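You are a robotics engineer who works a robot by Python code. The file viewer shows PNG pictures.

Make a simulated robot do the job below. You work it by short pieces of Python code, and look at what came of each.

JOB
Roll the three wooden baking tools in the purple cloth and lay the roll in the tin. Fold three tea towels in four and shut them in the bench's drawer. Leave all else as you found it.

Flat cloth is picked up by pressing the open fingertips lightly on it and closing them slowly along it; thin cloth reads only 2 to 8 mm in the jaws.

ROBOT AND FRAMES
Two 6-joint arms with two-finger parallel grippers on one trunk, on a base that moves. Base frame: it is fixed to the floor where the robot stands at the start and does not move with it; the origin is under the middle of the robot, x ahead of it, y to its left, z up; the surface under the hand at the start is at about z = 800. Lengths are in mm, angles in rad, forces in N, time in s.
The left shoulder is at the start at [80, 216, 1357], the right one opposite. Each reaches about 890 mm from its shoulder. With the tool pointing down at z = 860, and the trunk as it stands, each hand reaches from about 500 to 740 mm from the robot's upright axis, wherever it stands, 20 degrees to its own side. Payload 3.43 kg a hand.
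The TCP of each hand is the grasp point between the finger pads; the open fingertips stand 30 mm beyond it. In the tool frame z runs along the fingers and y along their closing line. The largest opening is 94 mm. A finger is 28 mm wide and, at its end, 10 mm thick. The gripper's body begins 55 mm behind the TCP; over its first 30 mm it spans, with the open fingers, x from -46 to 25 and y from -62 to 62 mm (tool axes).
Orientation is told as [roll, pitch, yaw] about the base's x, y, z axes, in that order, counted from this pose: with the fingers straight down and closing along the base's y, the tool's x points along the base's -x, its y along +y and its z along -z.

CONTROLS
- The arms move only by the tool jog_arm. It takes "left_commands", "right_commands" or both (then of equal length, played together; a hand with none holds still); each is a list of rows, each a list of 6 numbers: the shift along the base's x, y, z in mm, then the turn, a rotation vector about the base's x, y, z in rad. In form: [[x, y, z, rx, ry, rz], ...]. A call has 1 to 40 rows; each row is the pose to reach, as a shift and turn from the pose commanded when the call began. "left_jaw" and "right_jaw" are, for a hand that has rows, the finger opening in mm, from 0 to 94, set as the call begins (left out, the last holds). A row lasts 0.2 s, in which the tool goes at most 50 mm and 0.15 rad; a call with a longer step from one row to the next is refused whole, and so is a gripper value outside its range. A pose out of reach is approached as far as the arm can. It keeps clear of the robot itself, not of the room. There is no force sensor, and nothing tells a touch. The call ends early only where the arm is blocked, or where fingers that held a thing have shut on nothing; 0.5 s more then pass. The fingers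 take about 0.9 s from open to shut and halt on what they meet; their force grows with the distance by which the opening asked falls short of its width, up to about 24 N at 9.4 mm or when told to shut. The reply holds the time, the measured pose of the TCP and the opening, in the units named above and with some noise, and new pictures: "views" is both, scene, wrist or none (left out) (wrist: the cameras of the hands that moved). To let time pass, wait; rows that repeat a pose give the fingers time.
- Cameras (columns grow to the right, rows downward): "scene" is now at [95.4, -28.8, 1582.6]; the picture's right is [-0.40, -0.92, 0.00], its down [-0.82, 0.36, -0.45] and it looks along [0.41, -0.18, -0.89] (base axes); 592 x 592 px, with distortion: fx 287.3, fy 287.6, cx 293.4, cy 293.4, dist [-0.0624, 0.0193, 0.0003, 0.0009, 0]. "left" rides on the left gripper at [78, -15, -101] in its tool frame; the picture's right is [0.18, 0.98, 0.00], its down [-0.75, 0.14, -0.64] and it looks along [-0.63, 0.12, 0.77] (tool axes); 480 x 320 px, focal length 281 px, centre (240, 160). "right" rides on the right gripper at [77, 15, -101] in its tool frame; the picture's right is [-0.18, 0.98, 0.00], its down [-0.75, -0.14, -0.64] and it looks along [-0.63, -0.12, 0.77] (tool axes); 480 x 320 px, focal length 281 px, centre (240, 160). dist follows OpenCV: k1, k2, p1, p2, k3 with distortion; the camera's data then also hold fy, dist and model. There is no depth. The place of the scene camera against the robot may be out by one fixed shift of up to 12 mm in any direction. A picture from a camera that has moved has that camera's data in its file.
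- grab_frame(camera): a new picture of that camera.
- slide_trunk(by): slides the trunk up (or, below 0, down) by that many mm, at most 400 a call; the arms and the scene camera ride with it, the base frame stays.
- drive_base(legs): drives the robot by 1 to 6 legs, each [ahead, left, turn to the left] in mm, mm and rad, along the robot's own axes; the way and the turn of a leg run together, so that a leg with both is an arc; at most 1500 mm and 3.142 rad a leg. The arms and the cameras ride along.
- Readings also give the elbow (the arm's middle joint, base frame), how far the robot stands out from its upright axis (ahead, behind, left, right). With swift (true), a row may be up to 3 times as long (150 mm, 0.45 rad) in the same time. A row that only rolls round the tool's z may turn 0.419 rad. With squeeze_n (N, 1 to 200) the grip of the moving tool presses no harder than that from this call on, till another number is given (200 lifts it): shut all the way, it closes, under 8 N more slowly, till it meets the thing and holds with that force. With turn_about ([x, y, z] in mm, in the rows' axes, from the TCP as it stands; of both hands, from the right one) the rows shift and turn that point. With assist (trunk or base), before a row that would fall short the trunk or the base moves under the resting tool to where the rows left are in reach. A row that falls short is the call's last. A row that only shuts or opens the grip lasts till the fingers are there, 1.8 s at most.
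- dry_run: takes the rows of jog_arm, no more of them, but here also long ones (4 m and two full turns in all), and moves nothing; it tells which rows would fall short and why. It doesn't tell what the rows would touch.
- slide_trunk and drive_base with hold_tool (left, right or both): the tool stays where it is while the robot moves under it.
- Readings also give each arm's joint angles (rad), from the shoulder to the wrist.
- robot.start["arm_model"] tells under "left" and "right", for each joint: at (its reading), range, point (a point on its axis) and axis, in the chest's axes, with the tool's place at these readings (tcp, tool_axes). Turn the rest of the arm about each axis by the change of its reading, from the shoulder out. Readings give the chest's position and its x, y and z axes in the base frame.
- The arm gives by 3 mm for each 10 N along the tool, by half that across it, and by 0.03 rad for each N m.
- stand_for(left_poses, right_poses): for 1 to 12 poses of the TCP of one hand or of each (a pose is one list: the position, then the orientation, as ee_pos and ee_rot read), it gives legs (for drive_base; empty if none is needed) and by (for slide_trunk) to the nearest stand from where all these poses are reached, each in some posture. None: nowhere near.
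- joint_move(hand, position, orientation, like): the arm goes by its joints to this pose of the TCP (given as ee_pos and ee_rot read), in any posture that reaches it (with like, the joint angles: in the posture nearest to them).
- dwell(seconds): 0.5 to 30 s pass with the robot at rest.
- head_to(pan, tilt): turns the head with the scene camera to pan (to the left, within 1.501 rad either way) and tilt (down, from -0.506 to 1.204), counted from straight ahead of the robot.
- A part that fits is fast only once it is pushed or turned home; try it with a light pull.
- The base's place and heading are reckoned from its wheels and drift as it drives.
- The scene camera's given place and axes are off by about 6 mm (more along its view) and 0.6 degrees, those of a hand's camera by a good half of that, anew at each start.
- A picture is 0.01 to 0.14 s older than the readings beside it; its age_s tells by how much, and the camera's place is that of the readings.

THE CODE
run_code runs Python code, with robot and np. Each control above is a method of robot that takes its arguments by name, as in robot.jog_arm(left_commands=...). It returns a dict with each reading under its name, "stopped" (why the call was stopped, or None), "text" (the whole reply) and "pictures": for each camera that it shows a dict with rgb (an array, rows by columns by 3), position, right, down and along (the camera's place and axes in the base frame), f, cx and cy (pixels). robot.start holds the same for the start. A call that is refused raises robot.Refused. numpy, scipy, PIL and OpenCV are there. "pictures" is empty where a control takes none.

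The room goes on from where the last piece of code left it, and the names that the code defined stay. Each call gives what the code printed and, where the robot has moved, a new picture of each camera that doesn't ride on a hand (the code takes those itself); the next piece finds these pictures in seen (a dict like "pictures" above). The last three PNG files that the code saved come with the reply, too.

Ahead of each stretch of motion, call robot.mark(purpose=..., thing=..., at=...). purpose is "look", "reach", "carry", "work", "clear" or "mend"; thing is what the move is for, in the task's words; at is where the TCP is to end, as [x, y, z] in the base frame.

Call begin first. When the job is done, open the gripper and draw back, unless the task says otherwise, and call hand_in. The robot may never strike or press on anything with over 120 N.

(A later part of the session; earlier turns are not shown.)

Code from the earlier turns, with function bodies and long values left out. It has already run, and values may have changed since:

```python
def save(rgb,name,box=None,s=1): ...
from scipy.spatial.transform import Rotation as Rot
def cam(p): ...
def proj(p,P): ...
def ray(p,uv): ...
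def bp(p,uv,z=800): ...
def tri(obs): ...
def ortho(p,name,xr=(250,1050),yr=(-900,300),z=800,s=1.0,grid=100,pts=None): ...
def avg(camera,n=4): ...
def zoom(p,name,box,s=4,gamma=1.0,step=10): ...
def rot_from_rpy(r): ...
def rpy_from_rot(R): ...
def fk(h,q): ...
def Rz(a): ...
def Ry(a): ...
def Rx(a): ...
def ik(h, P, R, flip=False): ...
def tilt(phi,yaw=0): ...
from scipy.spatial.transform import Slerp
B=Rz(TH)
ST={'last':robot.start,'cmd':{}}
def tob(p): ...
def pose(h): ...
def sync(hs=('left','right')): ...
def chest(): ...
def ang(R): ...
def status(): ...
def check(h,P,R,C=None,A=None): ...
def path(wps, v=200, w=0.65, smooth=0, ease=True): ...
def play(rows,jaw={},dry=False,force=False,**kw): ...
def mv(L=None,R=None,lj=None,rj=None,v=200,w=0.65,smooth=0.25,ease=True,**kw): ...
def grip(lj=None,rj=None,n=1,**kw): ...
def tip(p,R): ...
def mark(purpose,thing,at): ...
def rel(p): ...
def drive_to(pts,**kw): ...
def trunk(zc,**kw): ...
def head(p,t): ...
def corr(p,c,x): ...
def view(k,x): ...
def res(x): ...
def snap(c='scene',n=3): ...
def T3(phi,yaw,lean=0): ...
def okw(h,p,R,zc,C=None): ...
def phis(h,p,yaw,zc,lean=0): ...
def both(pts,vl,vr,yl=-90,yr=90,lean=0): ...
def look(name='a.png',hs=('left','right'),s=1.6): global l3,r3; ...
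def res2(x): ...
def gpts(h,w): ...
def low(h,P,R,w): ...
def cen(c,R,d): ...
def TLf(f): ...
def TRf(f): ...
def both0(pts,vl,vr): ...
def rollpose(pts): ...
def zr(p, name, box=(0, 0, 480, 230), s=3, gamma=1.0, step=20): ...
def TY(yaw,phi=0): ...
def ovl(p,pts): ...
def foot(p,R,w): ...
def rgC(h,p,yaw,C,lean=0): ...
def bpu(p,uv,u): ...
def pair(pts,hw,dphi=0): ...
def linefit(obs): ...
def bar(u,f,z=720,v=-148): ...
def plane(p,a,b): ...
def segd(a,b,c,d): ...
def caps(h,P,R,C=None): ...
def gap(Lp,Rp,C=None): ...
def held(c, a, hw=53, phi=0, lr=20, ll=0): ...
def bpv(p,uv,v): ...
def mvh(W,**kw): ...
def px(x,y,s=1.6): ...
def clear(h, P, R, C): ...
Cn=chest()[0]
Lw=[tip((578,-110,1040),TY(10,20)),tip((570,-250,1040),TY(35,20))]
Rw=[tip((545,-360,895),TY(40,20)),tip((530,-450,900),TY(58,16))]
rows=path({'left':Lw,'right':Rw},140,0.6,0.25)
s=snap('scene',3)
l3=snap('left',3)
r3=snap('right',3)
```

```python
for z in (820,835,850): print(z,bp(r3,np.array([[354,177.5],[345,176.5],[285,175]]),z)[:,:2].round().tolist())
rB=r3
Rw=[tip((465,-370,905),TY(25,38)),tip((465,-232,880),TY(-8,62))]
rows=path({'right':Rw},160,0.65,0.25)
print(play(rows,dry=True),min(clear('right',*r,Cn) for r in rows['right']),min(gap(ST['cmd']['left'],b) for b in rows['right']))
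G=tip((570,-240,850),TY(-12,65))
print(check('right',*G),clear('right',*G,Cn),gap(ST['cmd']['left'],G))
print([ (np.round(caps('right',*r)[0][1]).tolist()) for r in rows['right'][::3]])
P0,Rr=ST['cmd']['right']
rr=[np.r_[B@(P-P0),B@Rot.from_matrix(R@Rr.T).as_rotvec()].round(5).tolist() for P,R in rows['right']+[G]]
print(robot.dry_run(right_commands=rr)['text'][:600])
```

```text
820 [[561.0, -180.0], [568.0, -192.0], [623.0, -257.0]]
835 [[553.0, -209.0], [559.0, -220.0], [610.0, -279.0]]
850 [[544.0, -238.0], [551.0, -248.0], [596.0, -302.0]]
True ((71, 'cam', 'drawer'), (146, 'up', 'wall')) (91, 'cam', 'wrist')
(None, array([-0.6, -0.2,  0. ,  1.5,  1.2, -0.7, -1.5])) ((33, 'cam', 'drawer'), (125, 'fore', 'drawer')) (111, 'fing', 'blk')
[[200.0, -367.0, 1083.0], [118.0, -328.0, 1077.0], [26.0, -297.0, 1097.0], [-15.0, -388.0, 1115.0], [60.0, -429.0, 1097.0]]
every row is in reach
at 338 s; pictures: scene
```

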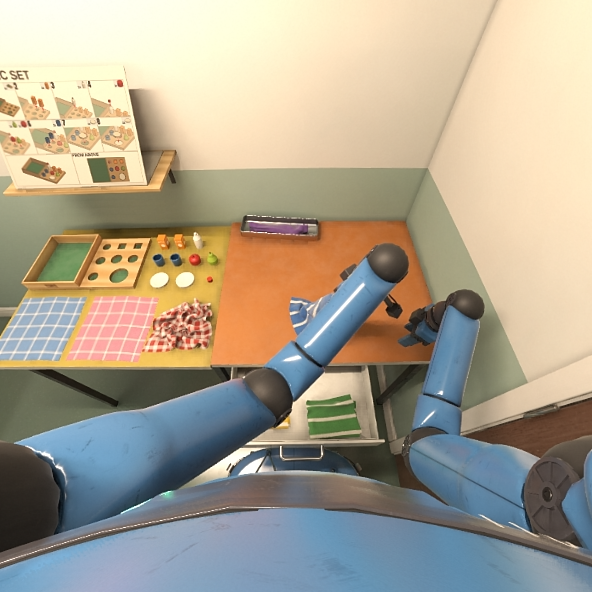

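```python
Rw=[tip((492,-355,900),TY(25,34)),tip((500,-228,872),TY(-8,55))]
rows=path({'right':Rw},160,0.65,0.25)
print(play(rows,dry=True),min(clear('right',*r,Cn) for r in rows['right']),min(gap(ST['cmd']['left'],b) for b in rows['right']))
mark('reach','blue tea towel',(545,-225,868))
play(rows,{'right':36})
status()
r3=snap('right',3)
zr(r3,'a.png',box=(80,0,400,220),s=4,gamma=0.7,step=10)
```

```text
True ((81, 'cam', 'drawer'), (179, 'up', 'wall')) (67, 'cam', 'wrist')
left [ 561.6 -255.8 1068.8] tip [ 570.2 -250.1 1040.6] err [0.  0.1 0.6] rv [  5.6 -19.5  34.8] open 8.4 q [-0.82, 0.58, 0.0, 1.44, -0.37, -1.93, 1.28]
right [ 475.2 -224.2  890.2] tip [ 499.6 -227.7  873.1] err [-0.5  0.3  1. ] rv [ -3.9 -55.1  -7.5] open 36.1 q [-0.69, -0.35, 0.0, 1.78, -0.89, -0.89, 1.22]
t 340.4 chest [  59.4 -123.4 1440.8] hd 0.02 stopped None out [530.0, 380.0, 350.0, 370.0]
at 340 s; pictures: scene, a.png
```

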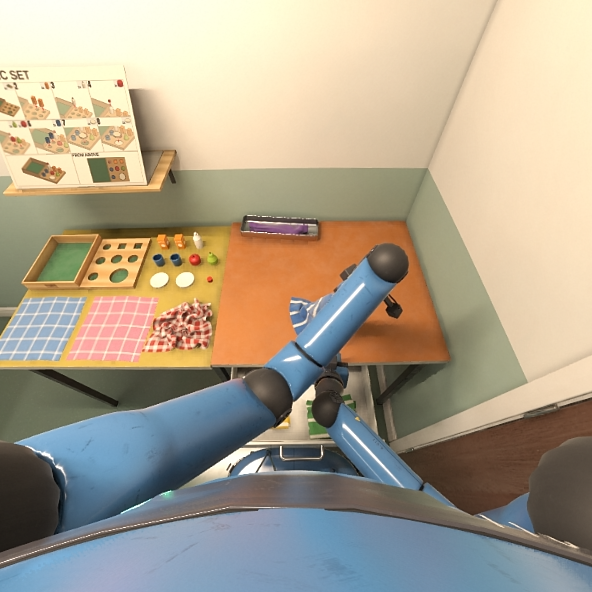

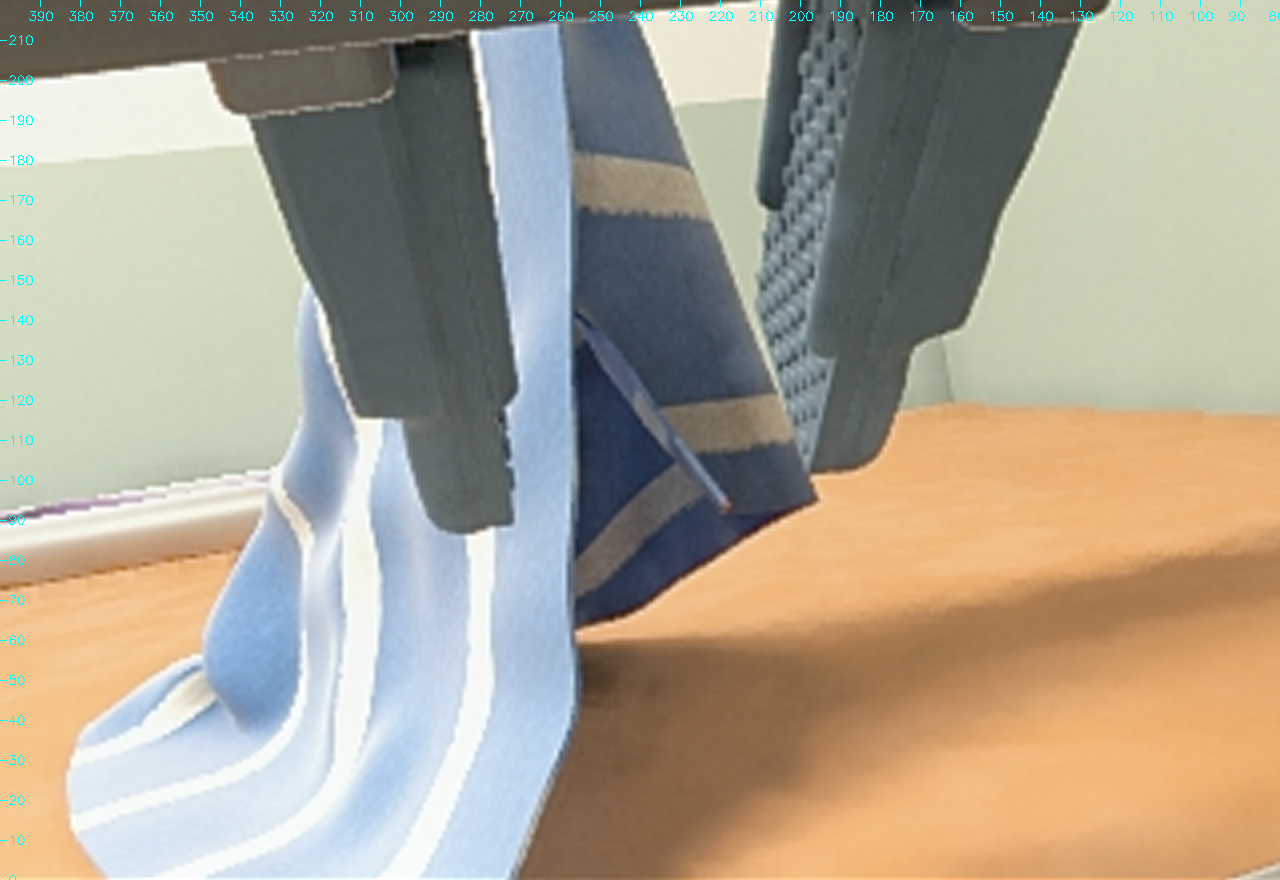

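```python
r3=snap('right',6)
zr(r3,'a.png',box=(185,55,285,185),s=8,gamma=0.55,step=10)
print(tri([(r3,np.array([[218,92.]])),(rB,np.array([[354,177.5]]))]))
print(tri([(r3,np.array([[196,95.]])),(rB,np.array([[263,181]]))]))
l3=snap('left',3)
Cc,vv=ray(r3,np.array([[218,92.],[256,142],[196,95],[256,100],[256,180]]))
for v_ in vv: print([ (Cc+v_*((u-Cc[0])/v_[0])).round().tolist() for u in (520,550,580,610)])
zr(rB,'b.png',box=(335,160,385,205),s=18,gamma=0.6,step=5)
```

```text
(array([ 540.1, -251.1,  854.1]), [2.5, 2.5])
(array([ 627.4, -301.2,  839.6]), [4.1, 4.1])
[[520.0, -246.0, 855.0], [550.0, -255.0, 850.0], [580.0, -264.0, 845.0], [610.0, -274.0, 840.0]]
[[520.0, -227.0, 890.0], [550.0, -233.0, 891.0], [580.0, -239.0, 892.0], [610.0, -244.0, 893.0]]
[[520.0, -261.0, 854.0], [550.0, -273.0, 849.0], [580.0, -285.0, 844.0], [610.0, -296.0, 839.0]]
[[520.0, -223.0, 864.0], [550.0, -228.0, 861.0], [580.0, -233.0, 858.0], [610.0, -239.0, 854.0]]
[[520.0, -231.0, 913.0], [550.0, -237.0, 918.0], [580.0, -244.0, 924.0], [610.0, -250.0, 929.0]]
at 340 s; pictures: a.png, b.png
```

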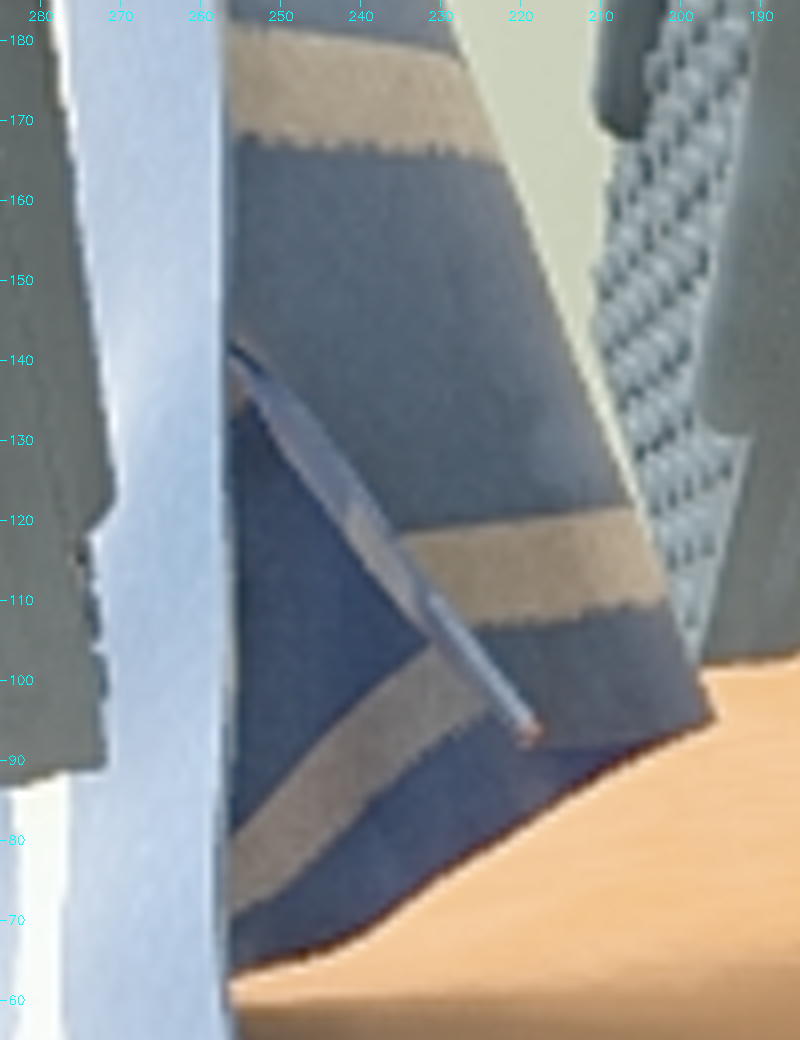

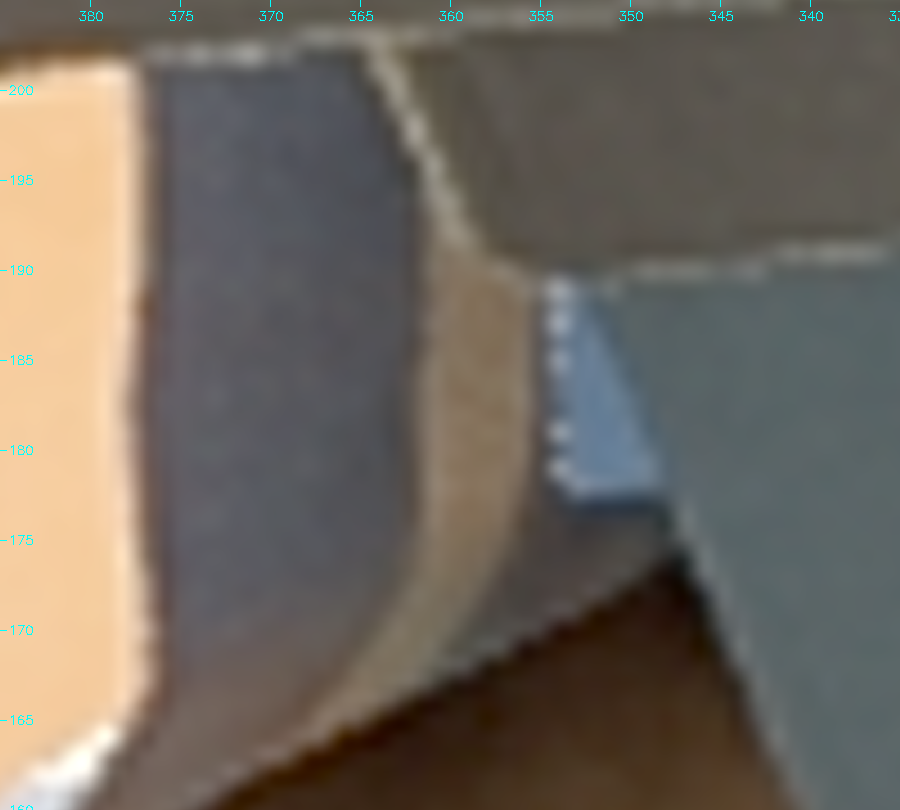

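```python
def RD(d,y):
    d=np.array(d,float);d/=np.linalg.norm(d);y=np.array(y,float);y-=d*(y@d);y/=np.linalg.norm(y)
    return np.c_[np.cross(y,d),y,d]
dG=np.array([np.cos(np.radians(7))*np.sin(np.radians(66)),np.sin(np.radians(7))*np.sin(np.radians(66)),-np.cos(np.radians(66))])
RG=RD(dG,(0.195,0.853,-0.453))
G=np.array([561,-246,861.])
Rw=[tip(G-62*dG+[0,-2,-4],RG),tip(G-32*dG,RG)]
rows=path({'right':Rw},70,0.55,0.15)
print(play(rows,dry=True),check('right',*tip(G,RG)),min(clear('right',*r,Cn) for r in rows['right']+[tip(G,RG)]),min(gap(ST['cmd']['left'],b) for b in rows['right']))
```

```text
True (None, array([-0.3, -0.3,  0. ,  1.6,  0.9, -0.2, -0.7])) ((41, 'cam', 'drawer'), (132, 'fore', 'drawer')) (101, 'up', 'wrist')
at 340 s; pictures: none, as the robot has not moved
```

```python
mark('reach','blue tea towel',(534,-249,873))
play(rows,{'right':28})
status()
r4=snap('right',4)
zr(r4,'a.png',box=(120,0,360,200),s=5,gamma=0.6,step=10)
print(proj(r4,np.array([[541,-251,853.],[561,-246,861]])))
```

```text
left [ 561.6 -255.9 1068.8] tip [ 570.1 -250.3 1040.6] err [-0.  -0.1  0.6] rv [  5.6 -19.5  34.8] open 8.4 q [-0.82, 0.58, 0.0, 1.44, -0.37, -1.93, 1.28]
right [ 504.5 -252.9  887.1] tip [ 531.8 -249.7  875. ] err [-0.3 -0.   0.9] rv [ -7.3 -66.3  23. ] open 28.0 q [-0.35, -0.39, 0.0, 1.69, -0.96, -0.26, 0.7]
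t 342.5 chest [  59.4 -123.6 1440.8] hd 0.02 stopped None out [530.0, 380.0, 350.0, 370.0]
[[242.8  72.6]
 [242.9  86.5]]
at 343 s; pictures: scene, a.png
```

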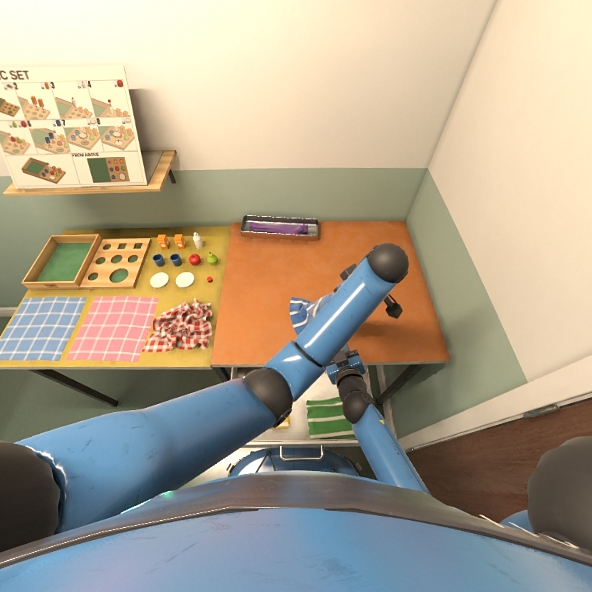

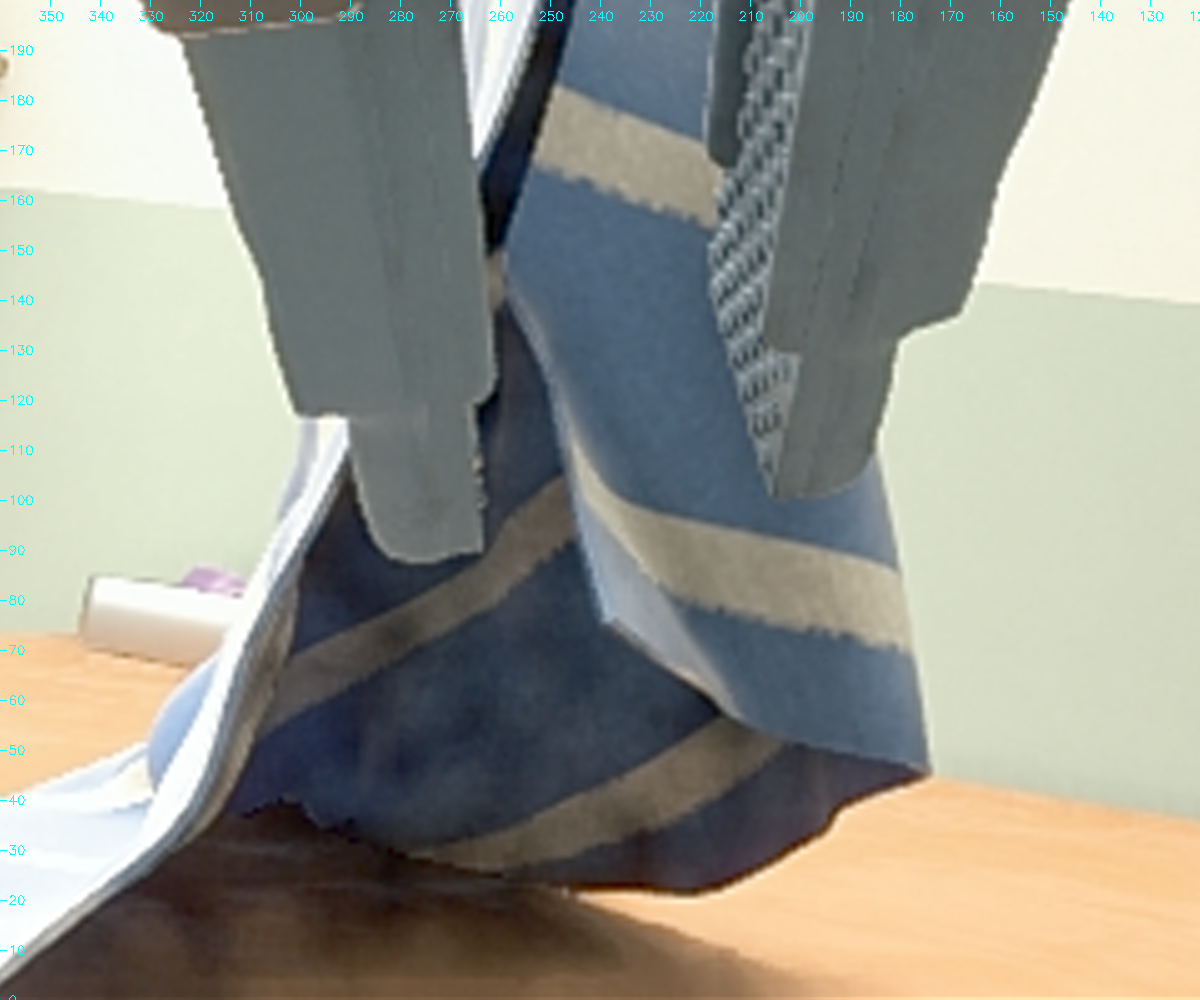

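```python
X,e=tri([(r3,np.array([[218,92.5]])),(rB,np.array([[354,177.5]])),(r4,np.array([[239,76.]]))]);print(X,e)
G=X+np.array([20,6,8.5]);print(G)
mv(None,[tip(G,RG)],v=70,smooth=0)
r5=snap('right',2)
zr(r5,'a.png',box=(140,20,340,200),s=4,gamma=0.6,step=10)
status()
```

```text
[ 540.2 -252.1  854.7] [2.6, 2.4, 1.0]
[ 560.2 -246.1  863.2]
left [ 561.7 -255.9 1068.7] tip [ 570.3 -250.2 1040.5] err [ 0.2 -0.   0.5] rv [  5.6 -19.5  34.8] open 8.1 q [-0.82, 0.58, 0.0, 1.44, -0.37, -1.93, 1.28]
right [ 533.2 -249.6  876.4] tip [ 560.5 -246.4  864.3] err [ 0.2 -0.2  1. ] rv [ -7.3 -66.4  22.9] open 28.0 q [-0.32, -0.31, 0.0, 1.6, -0.94, -0.23, 0.68]
t 343.8 chest [  59.7 -123.5 1440.8] hd 0.02 stopped None out [530.0, 380.0, 350.0, 370.0]
at 344 s; pictures: scene, a.png
```

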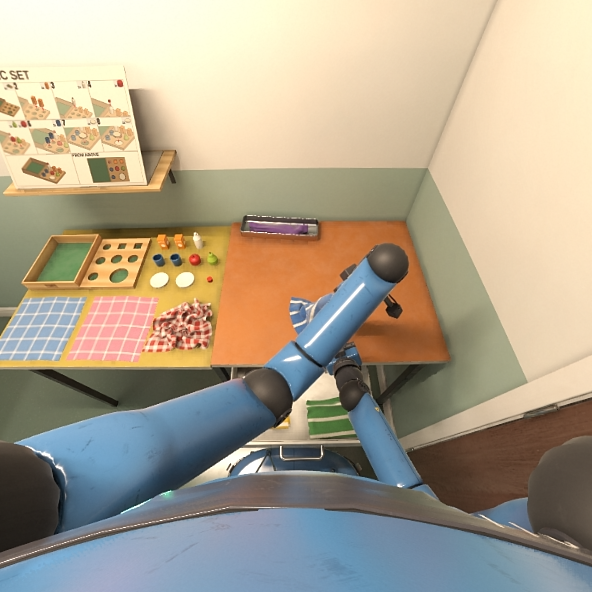

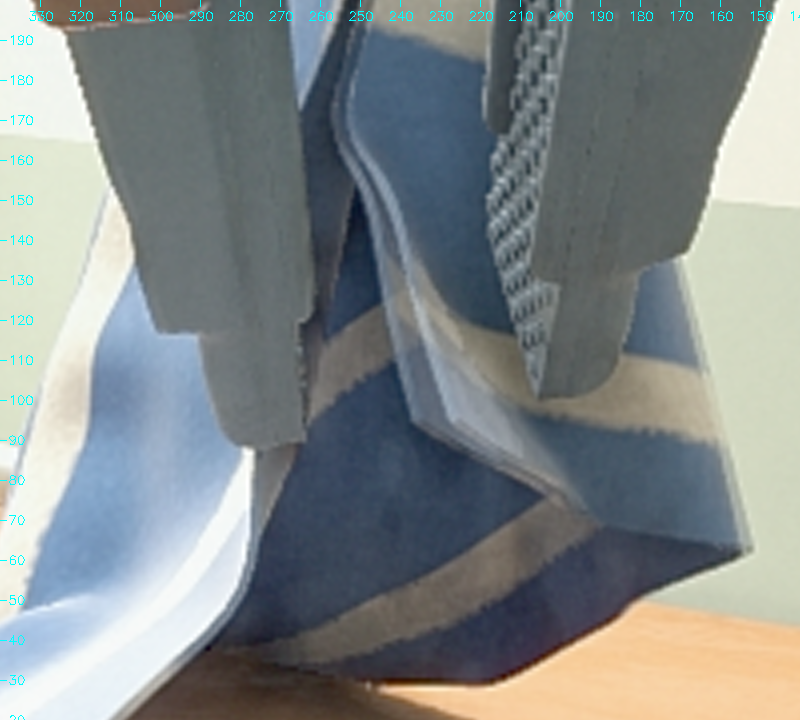

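```python
r5=snap('right',4)
zr(r5,'a.png',box=(140,20,340,215),s=5,gamma=0.6,step=10)
P,R=pose('right')
for nm,q in (('tip low',[14,0,30]),('tip up',[-14,0,30]),('10 in low',[14,0,20]),('20 in low',[14,0,10]),('20 in up',[-14,0,10]),('20in, 8 below',[22,0,10])):
    print(nm,proj(r5,np.array([P+R@np.array(q,float)])).round())
look('b.png')
```

```text
tip low [[238.  92.]]
tip up [[247. 135.]]
10 in low [[238. 101.]]
20 in low [[238. 112.]]
20 in up [[248. 157.]]
20in, 8 below [[234.  96.]]
at 344 s; pictures: a.png, b.png
```

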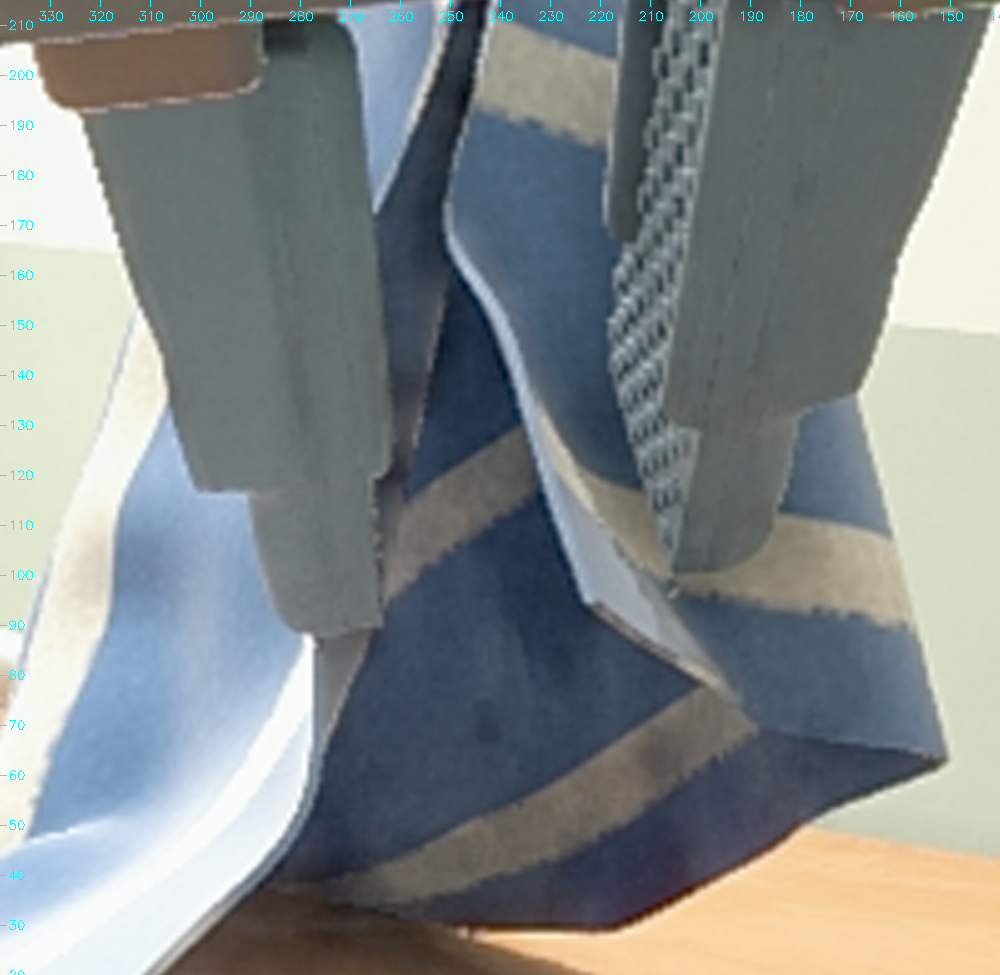

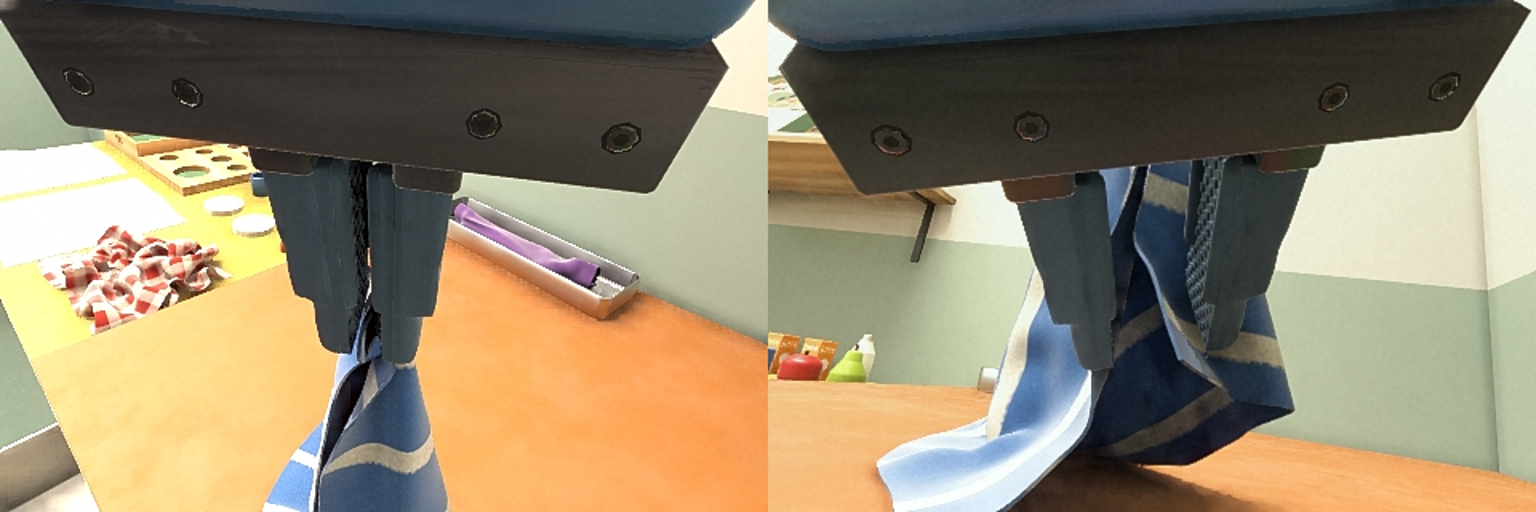

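```python
G2=G+np.array([0,-3,-1.])
play({'right':[tip(G2,RG)]*3},{'right':0},squeeze_n=22)
status()
r5=snap('right',2)
zr(r5,'a.png',box=(140,20,340,215),s=4,gamma=0.6,step=10)
```

```text
left [ 561.7 -255.9 1068.8] tip [ 570.2 -250.2 1040.6] err [ 0.1 -0.   0.6] rv [  5.6 -19.5  34.8] open 8.1 q [-0.82, 0.58, 0.0, 1.44, -0.37, -1.93, 1.28]
right [ 532.8 -252.7  875.5] tip [ 560.1 -249.7  863.4] err [-0.2 -0.3  1.1] rv [ -7.7 -66.2  23.1] open 2.0 q [-0.3, -0.31, 0.0, 1.6, -0.92, -0.22, 0.65]
t 345.2 chest [  59.6 -123.5 1440.8] hd 0.02 stopped None out [530.0, 380.0, 350.0, 370.0]
at 345 s; pictures: scene, a.png
```

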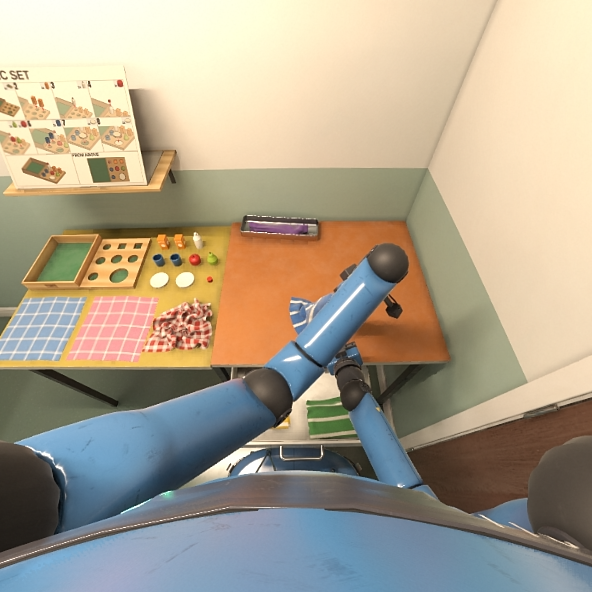

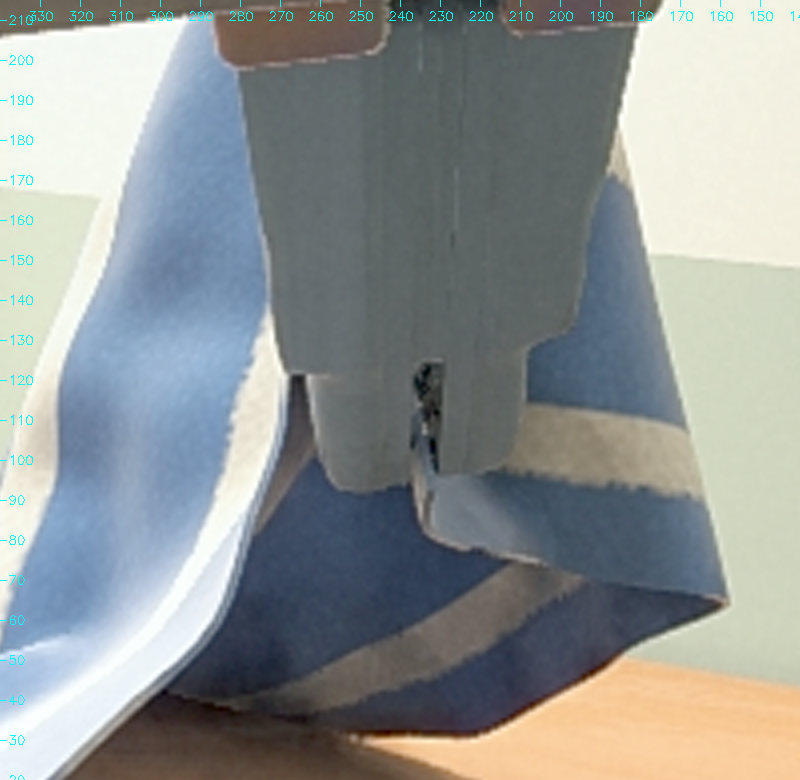

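```python
RF=T3(20,90)
sl=Slerp([0,1],Rot.from_matrix([RG,RF]))
print(np.degrees(Rot.from_matrix(RF@RG.T).magnitude()))
Lw=[tip((556,-165,1040),TY(24,20)),tip((535,-65,1038),TY(10,20)),tip((510,25,1035),TY(0,20))]
Rw=[tip((548,-255,893),sl(0.33).as_matrix()),tip((528,-224,966),sl(0.68).as_matrix()),tip((510,-151,1035),RF)]
rows=path({'left':Lw,'right':Rw},140,0.6,0.2)
print(play(rows,dry=True),len(rows['left']))
for a,b in zip(rows['left'],rows['right']):
    ta=a[0]+30*a[1][:,2];tb=b[0]+30*b[1][:,2]
    print(round(np.linalg.norm(ta-tb)),gap(a,b),check('right',*b)[1].round(2).tolist(),clear('right',*b,Cn)[0])
```

```text
78.12280749643996
True 14
176 (103, 'fing', 'blk') [-0.28, -0.32, 0.0, 1.62, 0.69, -0.22, -0.37] (47, 'cam', 'drawer')
171 (95, 'fing', 'blk') [-0.25, -0.33, 0.0, 1.69, 0.27, -0.29, 0.12] (63, 'cam', 'drawer')
168 (89, 'fing', 'blk') [-0.22, -0.34, 0.0, 1.76, 0.05, -0.41, 0.44] (82, 'cam', 'drawer')
169 (88, 'cam', 'wrist') [-0.19, -0.33, 0.0, 1.82, -0.04, -0.54, 0.62] (102, 'cam', 'drawer')
169 (74, 'cam', 'wrist') [-0.19, -0.33, 0.0, 1.89, -0.06, -0.69, 0.73] (123, 'body', 'bench')
167 (65, 'cam', 'wrist') [-0.21, -0.31, 0.0, 1.97, -0.05, -0.84, 0.79] (143, 'body', 'bench')
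166 (63, 'cam', 'wrist') [-0.23, -0.29, 0.0, 2.04, -0.02, -1.01, 0.84] (165, 'body', 'bench')
168 (69, 'cam', 'wrist') [-0.27, -0.25, 0.0, 2.09, 0.0, -1.17, 0.89] (187, 'body', 'bench')
171 (68, 'body', 'blk') [-0.31, -0.2, 0.0, 2.14, 0.03, -1.33, 0.93] (208, 'body', 'bench')
172 (61, 'body', 'blk') [-0.37, -0.14, 0.0, 2.17, 0.07, -1.49, 0.97] (230, 'body', 'bench')
171 (54, 'body', 'blk') [-0.44, -0.07, 0.0, 2.17, 0.11, -1.64, 1.0] (236, 'up', 'wall')
172 (50, 'body', 'blk') [-0.5, 0.01, 0.0, 2.17, 0.15, -1.79, 1.04] (236, 'up', 'wall')
175 (50, 'body', 'blk') [-0.56, 0.08, 0.0, 2.15, 0.19, -1.91, 1.08] (236, 'up', 'wall')
176 (50, 'body', 'blk') [-0.57, 0.11, 0.0, 2.14, 0.2, -1.95, 1.1] (236, 'up', 'wall')
at 345 s; pictures: none, as the robot has not moved
```

```python
mark('work','blue tea towel',(500,-63,1128))
play(rows)
status()
trunk(1505)
status()
look('a.png')
s=snap('scene',3)
zoom(s,'c.png',(200,270,380,410),s=6)
```

```text
left [ 499.8   24.8 1063.5] tip [ 510.1   24.7 1035.4] err [ 0.  -0.2  0.3] rv [ -0.3 -20.2   0.6] open 8.7 q [-0.23, -0.02, 0.0, 2.29, -0.08, -1.93, 0.2]
right [ 499.2 -150.9 1063.9] tip [ 509.5 -150.8 1035.7] err [-0.6  0.1  0.7] rv [-15.7 -15.8  88.8] open 2.0 q [-0.58, 0.11, 0.0, 2.15, -0.2, -1.95, -1.09]
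t 348.7 chest [  59.6 -123.4 1440.8] hd 0.02 stopped None out [470.0, 380.0, 350.0, 370.0]
left [ 499.6   24.5 1127.6] tip [ 510.    24.4 1099.5] err [0. 0. 0.] rv [ -0.3 -20.2   0.1] open 8.7 q [-0.23, -0.01, 0.0, 2.29, -0.08, -1.93, 0.19]
right [ 499.1 -151.3 1128.2] tip [ 509.5 -151.2 1100. ] err [0. 0. 0.] rv [-15.8 -16.   88.9] open 2.0 q [-0.57, 0.11, 0.0, 2.15, -0.2, -1.95, -1.1]
t 350.2 chest [  59.2 -123.5 1504.6] hd 0.02 stopped None out [470.0, 380.0, 350.0, 370.0]
at 352 s; pictures: scene, a.png, c.png
```

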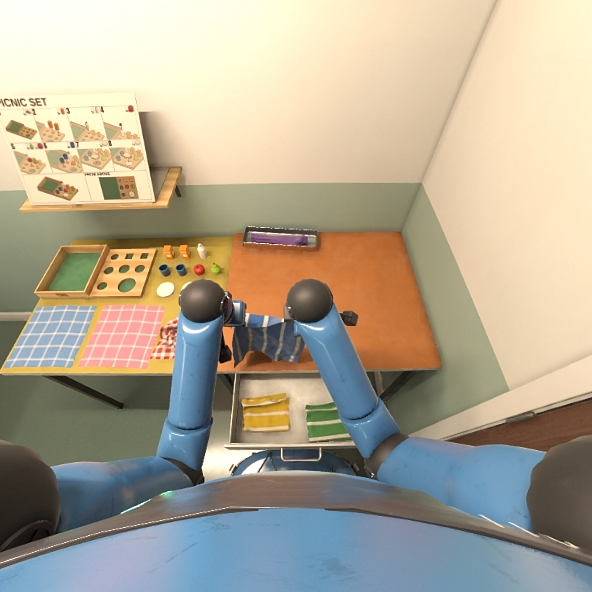

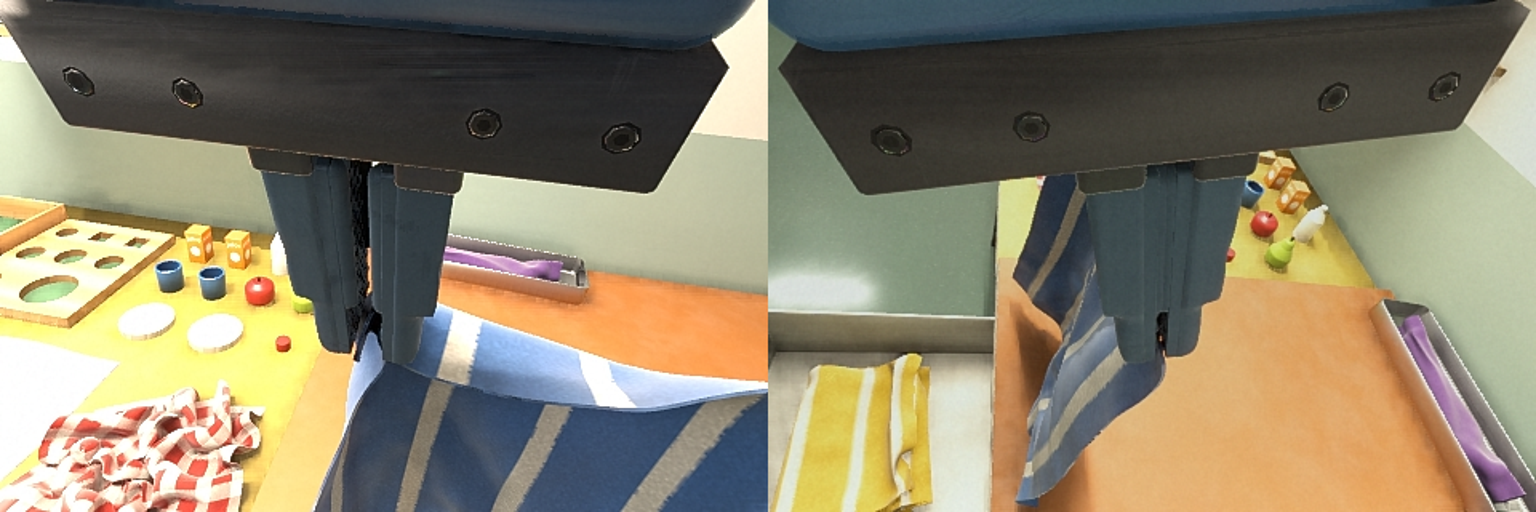

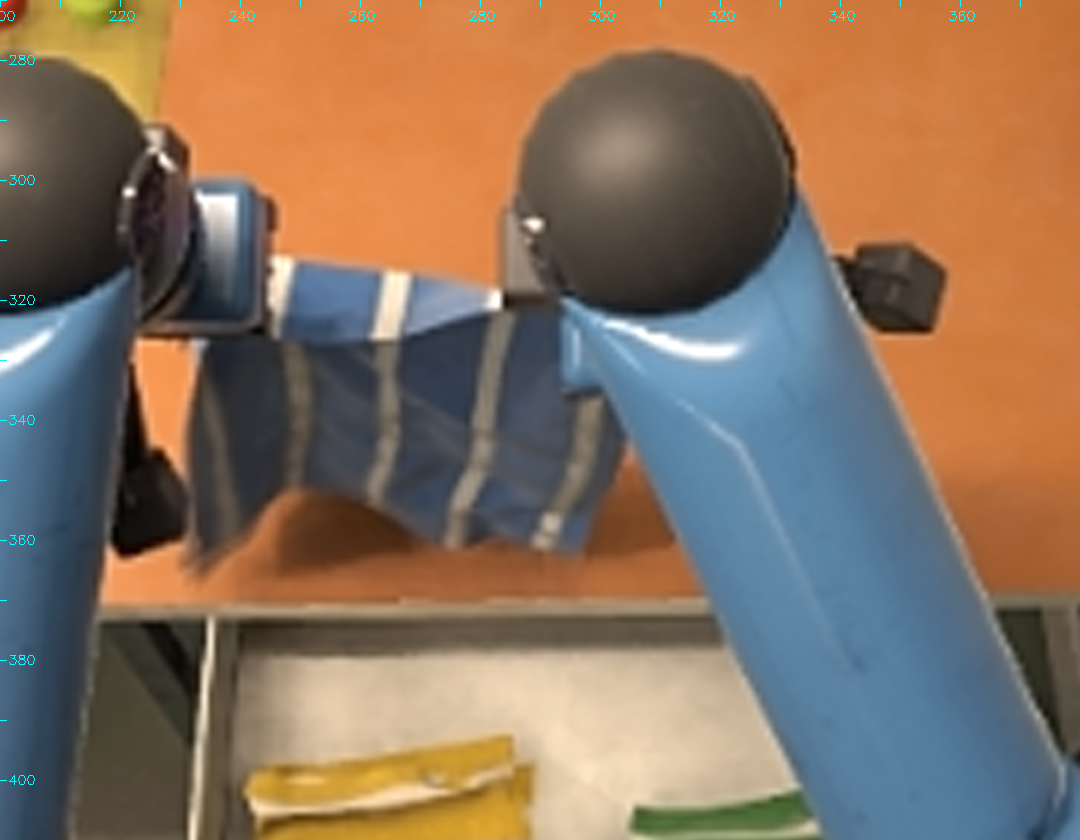

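```python
r3=snap('right',3);l3=snap('left',3);s=snap('scene',3)
print('C',tri([(r3,np.array([px(1016,500)])),(s,np.array([[297,362.5]]))]))
print('D',tri([(r3,np.array([px(1014,277)])),(s,np.array([[231,366.]]))]))
print('top stripes',bp(s,np.array([[246,326],[264.5,326.5],[283,322]]),1085).round())
print('bottom',bp(s,np.array([[238,360],[249,351],[263,353],[276,361],[291,361]]),808).round())
print('top3',tri([(l3,np.array([px(558,405)])),(s,np.array([[264.5,326.5]]))]),'top2',tri([(l3,np.array([px(453,383)])),(s,np.array([[247,326.]]))]),'top4',tri([(l3,np.array([px(750,397)])),(s,np.array([[283.5,321.5]]))]))
zr(r3,'a.png',box=(190,0,350,220),s=4.5,gamma=0.6,step=10)
zr(l3,'b.png',box=(190,20,300,140),s=7,gamma=0.6,step=10)
```

```text
C (array([ 499.1, -136.3,  844.4]), [0.3, 0.3])
D (array([492.7,  74.8, 841.7]), [4.1, 4.1])
top stripes [[ 506.   -7. 1085.]
 [ 504.  -53. 1085.]
 [ 516.  -99. 1085.]]
bottom [[ 521.   59.  808.]
 [ 553.   25.  808.]
 [ 546.  -23.  808.]
 [ 518.  -67.  808.]
 [ 517. -117.  808.]]
top3 (array([ 518.8,  -47.7, 1064.6]), [5.1, 5.1]) top2 (array([ 511.5,   -5.8, 1076.9]), [2.8, 2.8]) top4 (array([ 516.5,  -99.9, 1089.5]), [1.1, 1.1])
at 353 s; pictures: a.png, b.png
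```

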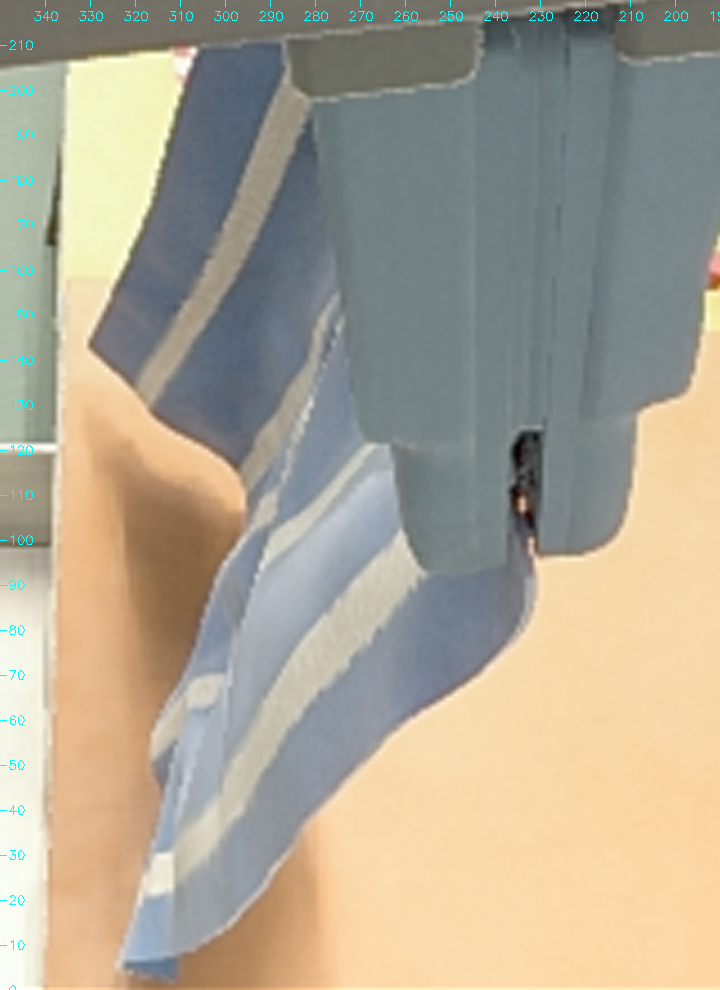

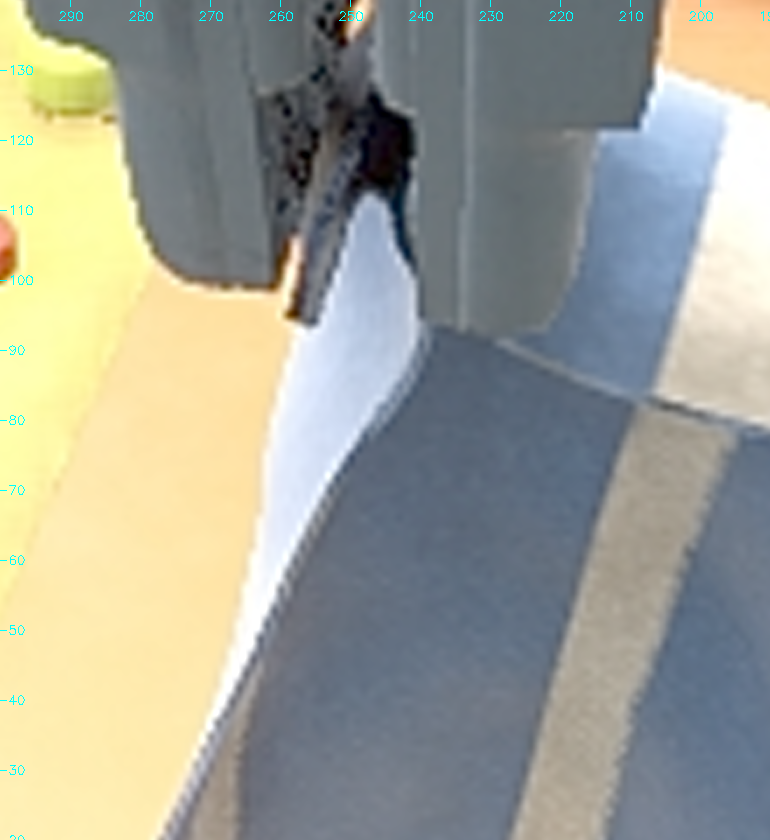

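```python
def pr(uL,uR,z,f,vl=-8,sp=182,dz=7): return tip((uL,vl,z),T3(f,0)),tip((uR,vl-sp,z+dz),T3(f,90))
W=[pr(476,484,1078,20),pr(470,480,1058,19),pr(480,492,1041,17),pr(518,532,1001,12),pr(572,588,947,5),pr(615,632,905,0)]
rows=path({'left':[w[0] for w in W],'right':[w[1] for w in W]},[100,90,130,170,170,150],0.6,0.15)
print(play(rows,dry=True),min(gap(a,b) for a,b in zip(rows['left'],rows['right'])))
mark('work','blue tea towel',(624,-99,938))
play(rows)
status()
look('a.png')
s=snap('scene',3)
ortho(s,'b.png',xr=(450,800),yr=(-300,130),z=802,s=2.2,grid=50)
```

```text
True (51, 'body', 'blk')
left [614.6  -7.4 935.4] tip [614.5  -7.5 905.4] err [-0.4  0.6  0.4] rv [-0.1  0.2  0.1] open 8.7 q [-0.21, 0.38, 0.0, 1.18, 0.0, -1.56, 0.21]
right [ 631.8 -189.8  942.6] tip [ 631.8 -189.9  912.6] err [-0.2  0.2  0.6] rv [-0.2  0.2 89.9] open 2.0 q [-0.3, 0.48, 0.0, 1.05, -0.0, -1.52, -1.27]
t 355.6 chest [  59.5 -123.3 1504.6] hd 0.02 stopped None out [620.0, 380.0, 350.0, 370.0]
at 356 s; pictures: scene, a.png, b.png
```

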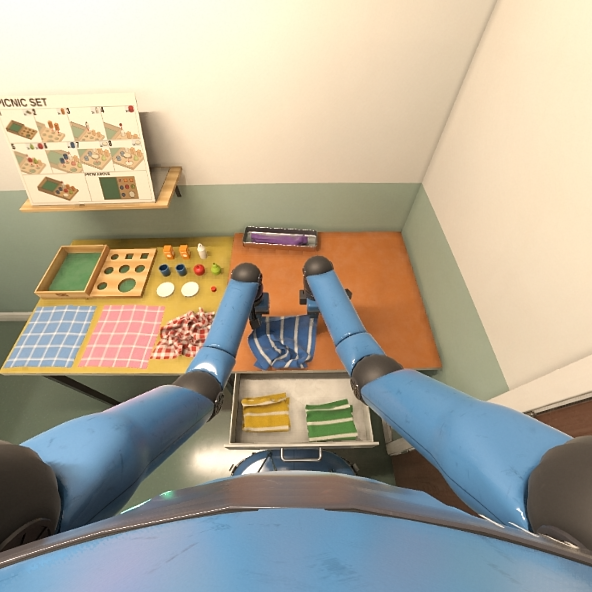

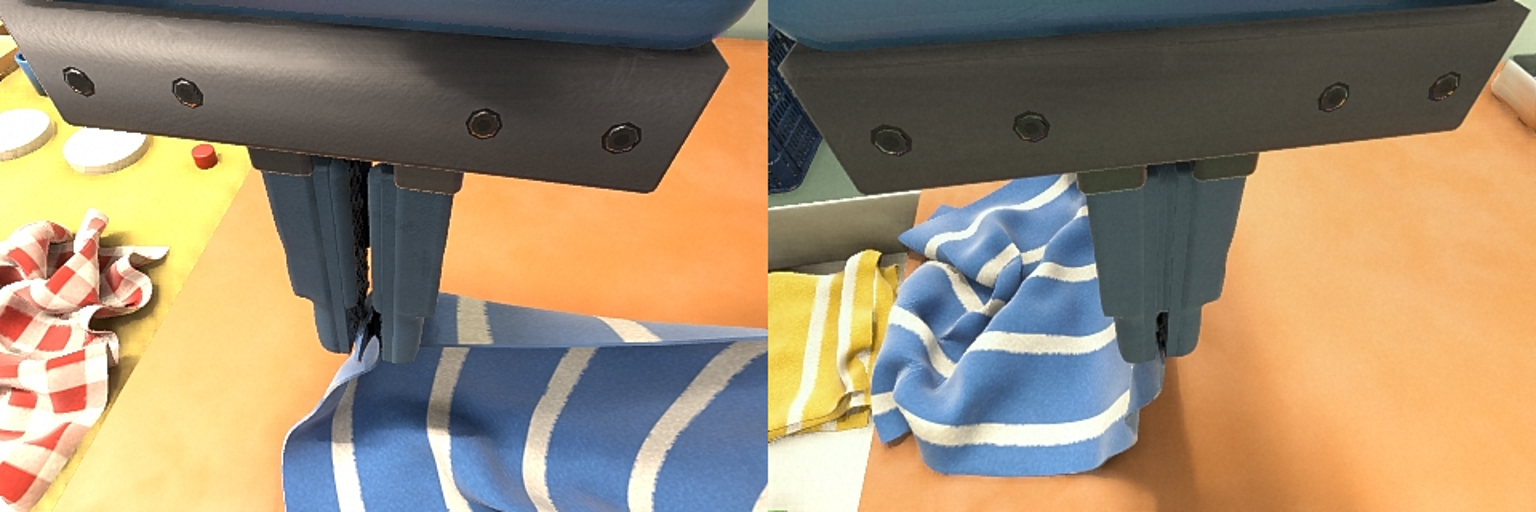

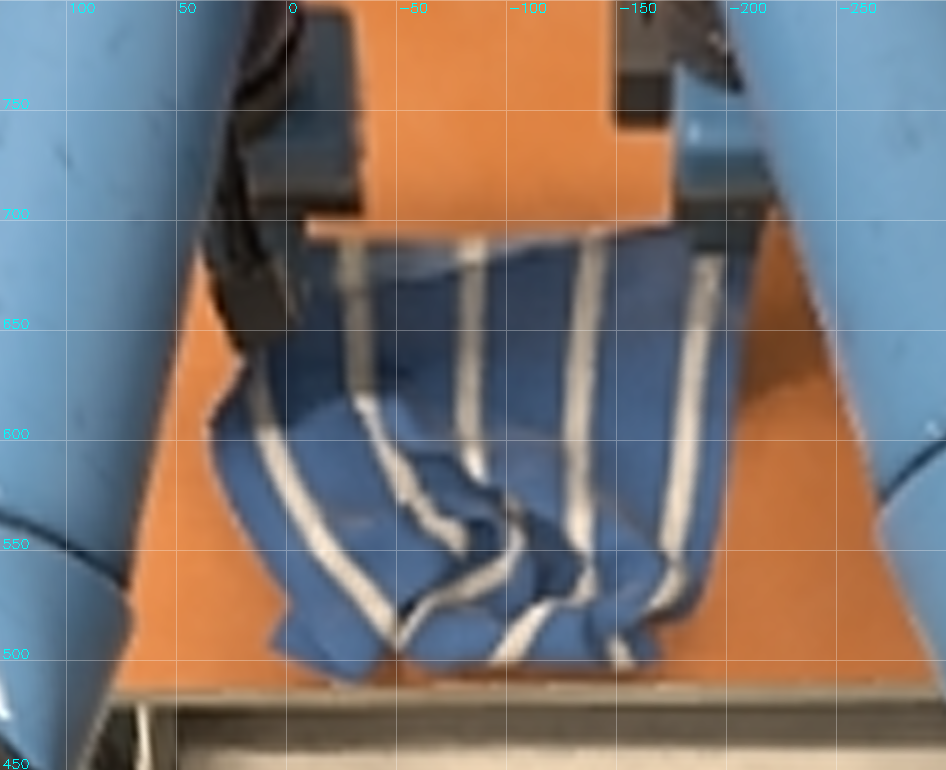

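```python
W=[pr(590,604,1000,8),pr(530,540,1085,18),pr(455,463,1104,26,dz=4)]
rows=path({'left':[w[0] for w in W],'right':[w[1] for w in W]},[190,190,130],0.6,0.2)
print(play(rows,dry=True),min(gap(a,b) for a,b in zip(rows['left'],rows['right'])))
mark('mend','blue tea towel',(446,-99,1132))
play(rows)
status()
look('a.png')
s=snap('scene',3)
zoom(s,'c.png',(210,290,370,420),s=7,gamma=0.7)
r3=snap('right',3)
zr(r3,'b.png',box=(170,0,400,220),s=4.5,gamma=0.6,step=10)
```

```text
True (56, 'body', 'blk')
left [ 441.7   -7.2 1131.3] tip [ 454.7   -7.2 1104.3] err [-0.1  0.8  0.3] rv [ -0.1 -25.7   0.2] open 8.7 q [-0.44, -0.19, 0.0, 2.46, -0.19, -1.85, 0.35]
right [ 450.7 -190.2 1135.5] tip [ 463.8 -190.3 1108.5] err [ 0.8 -0.2  0.5] rv [-20.6 -20.2  88. ] open 2.0 q [-0.6, -0.09, 0.0, 2.38, -0.27, -1.89, -1.1]
t 359.0 chest [  59.8 -123.4 1504.6] hd 0.02 stopped None out [420.0, 380.0, 350.0, 370.0]
at 361 s; pictures: scene, a.png, c.png, b.png
```

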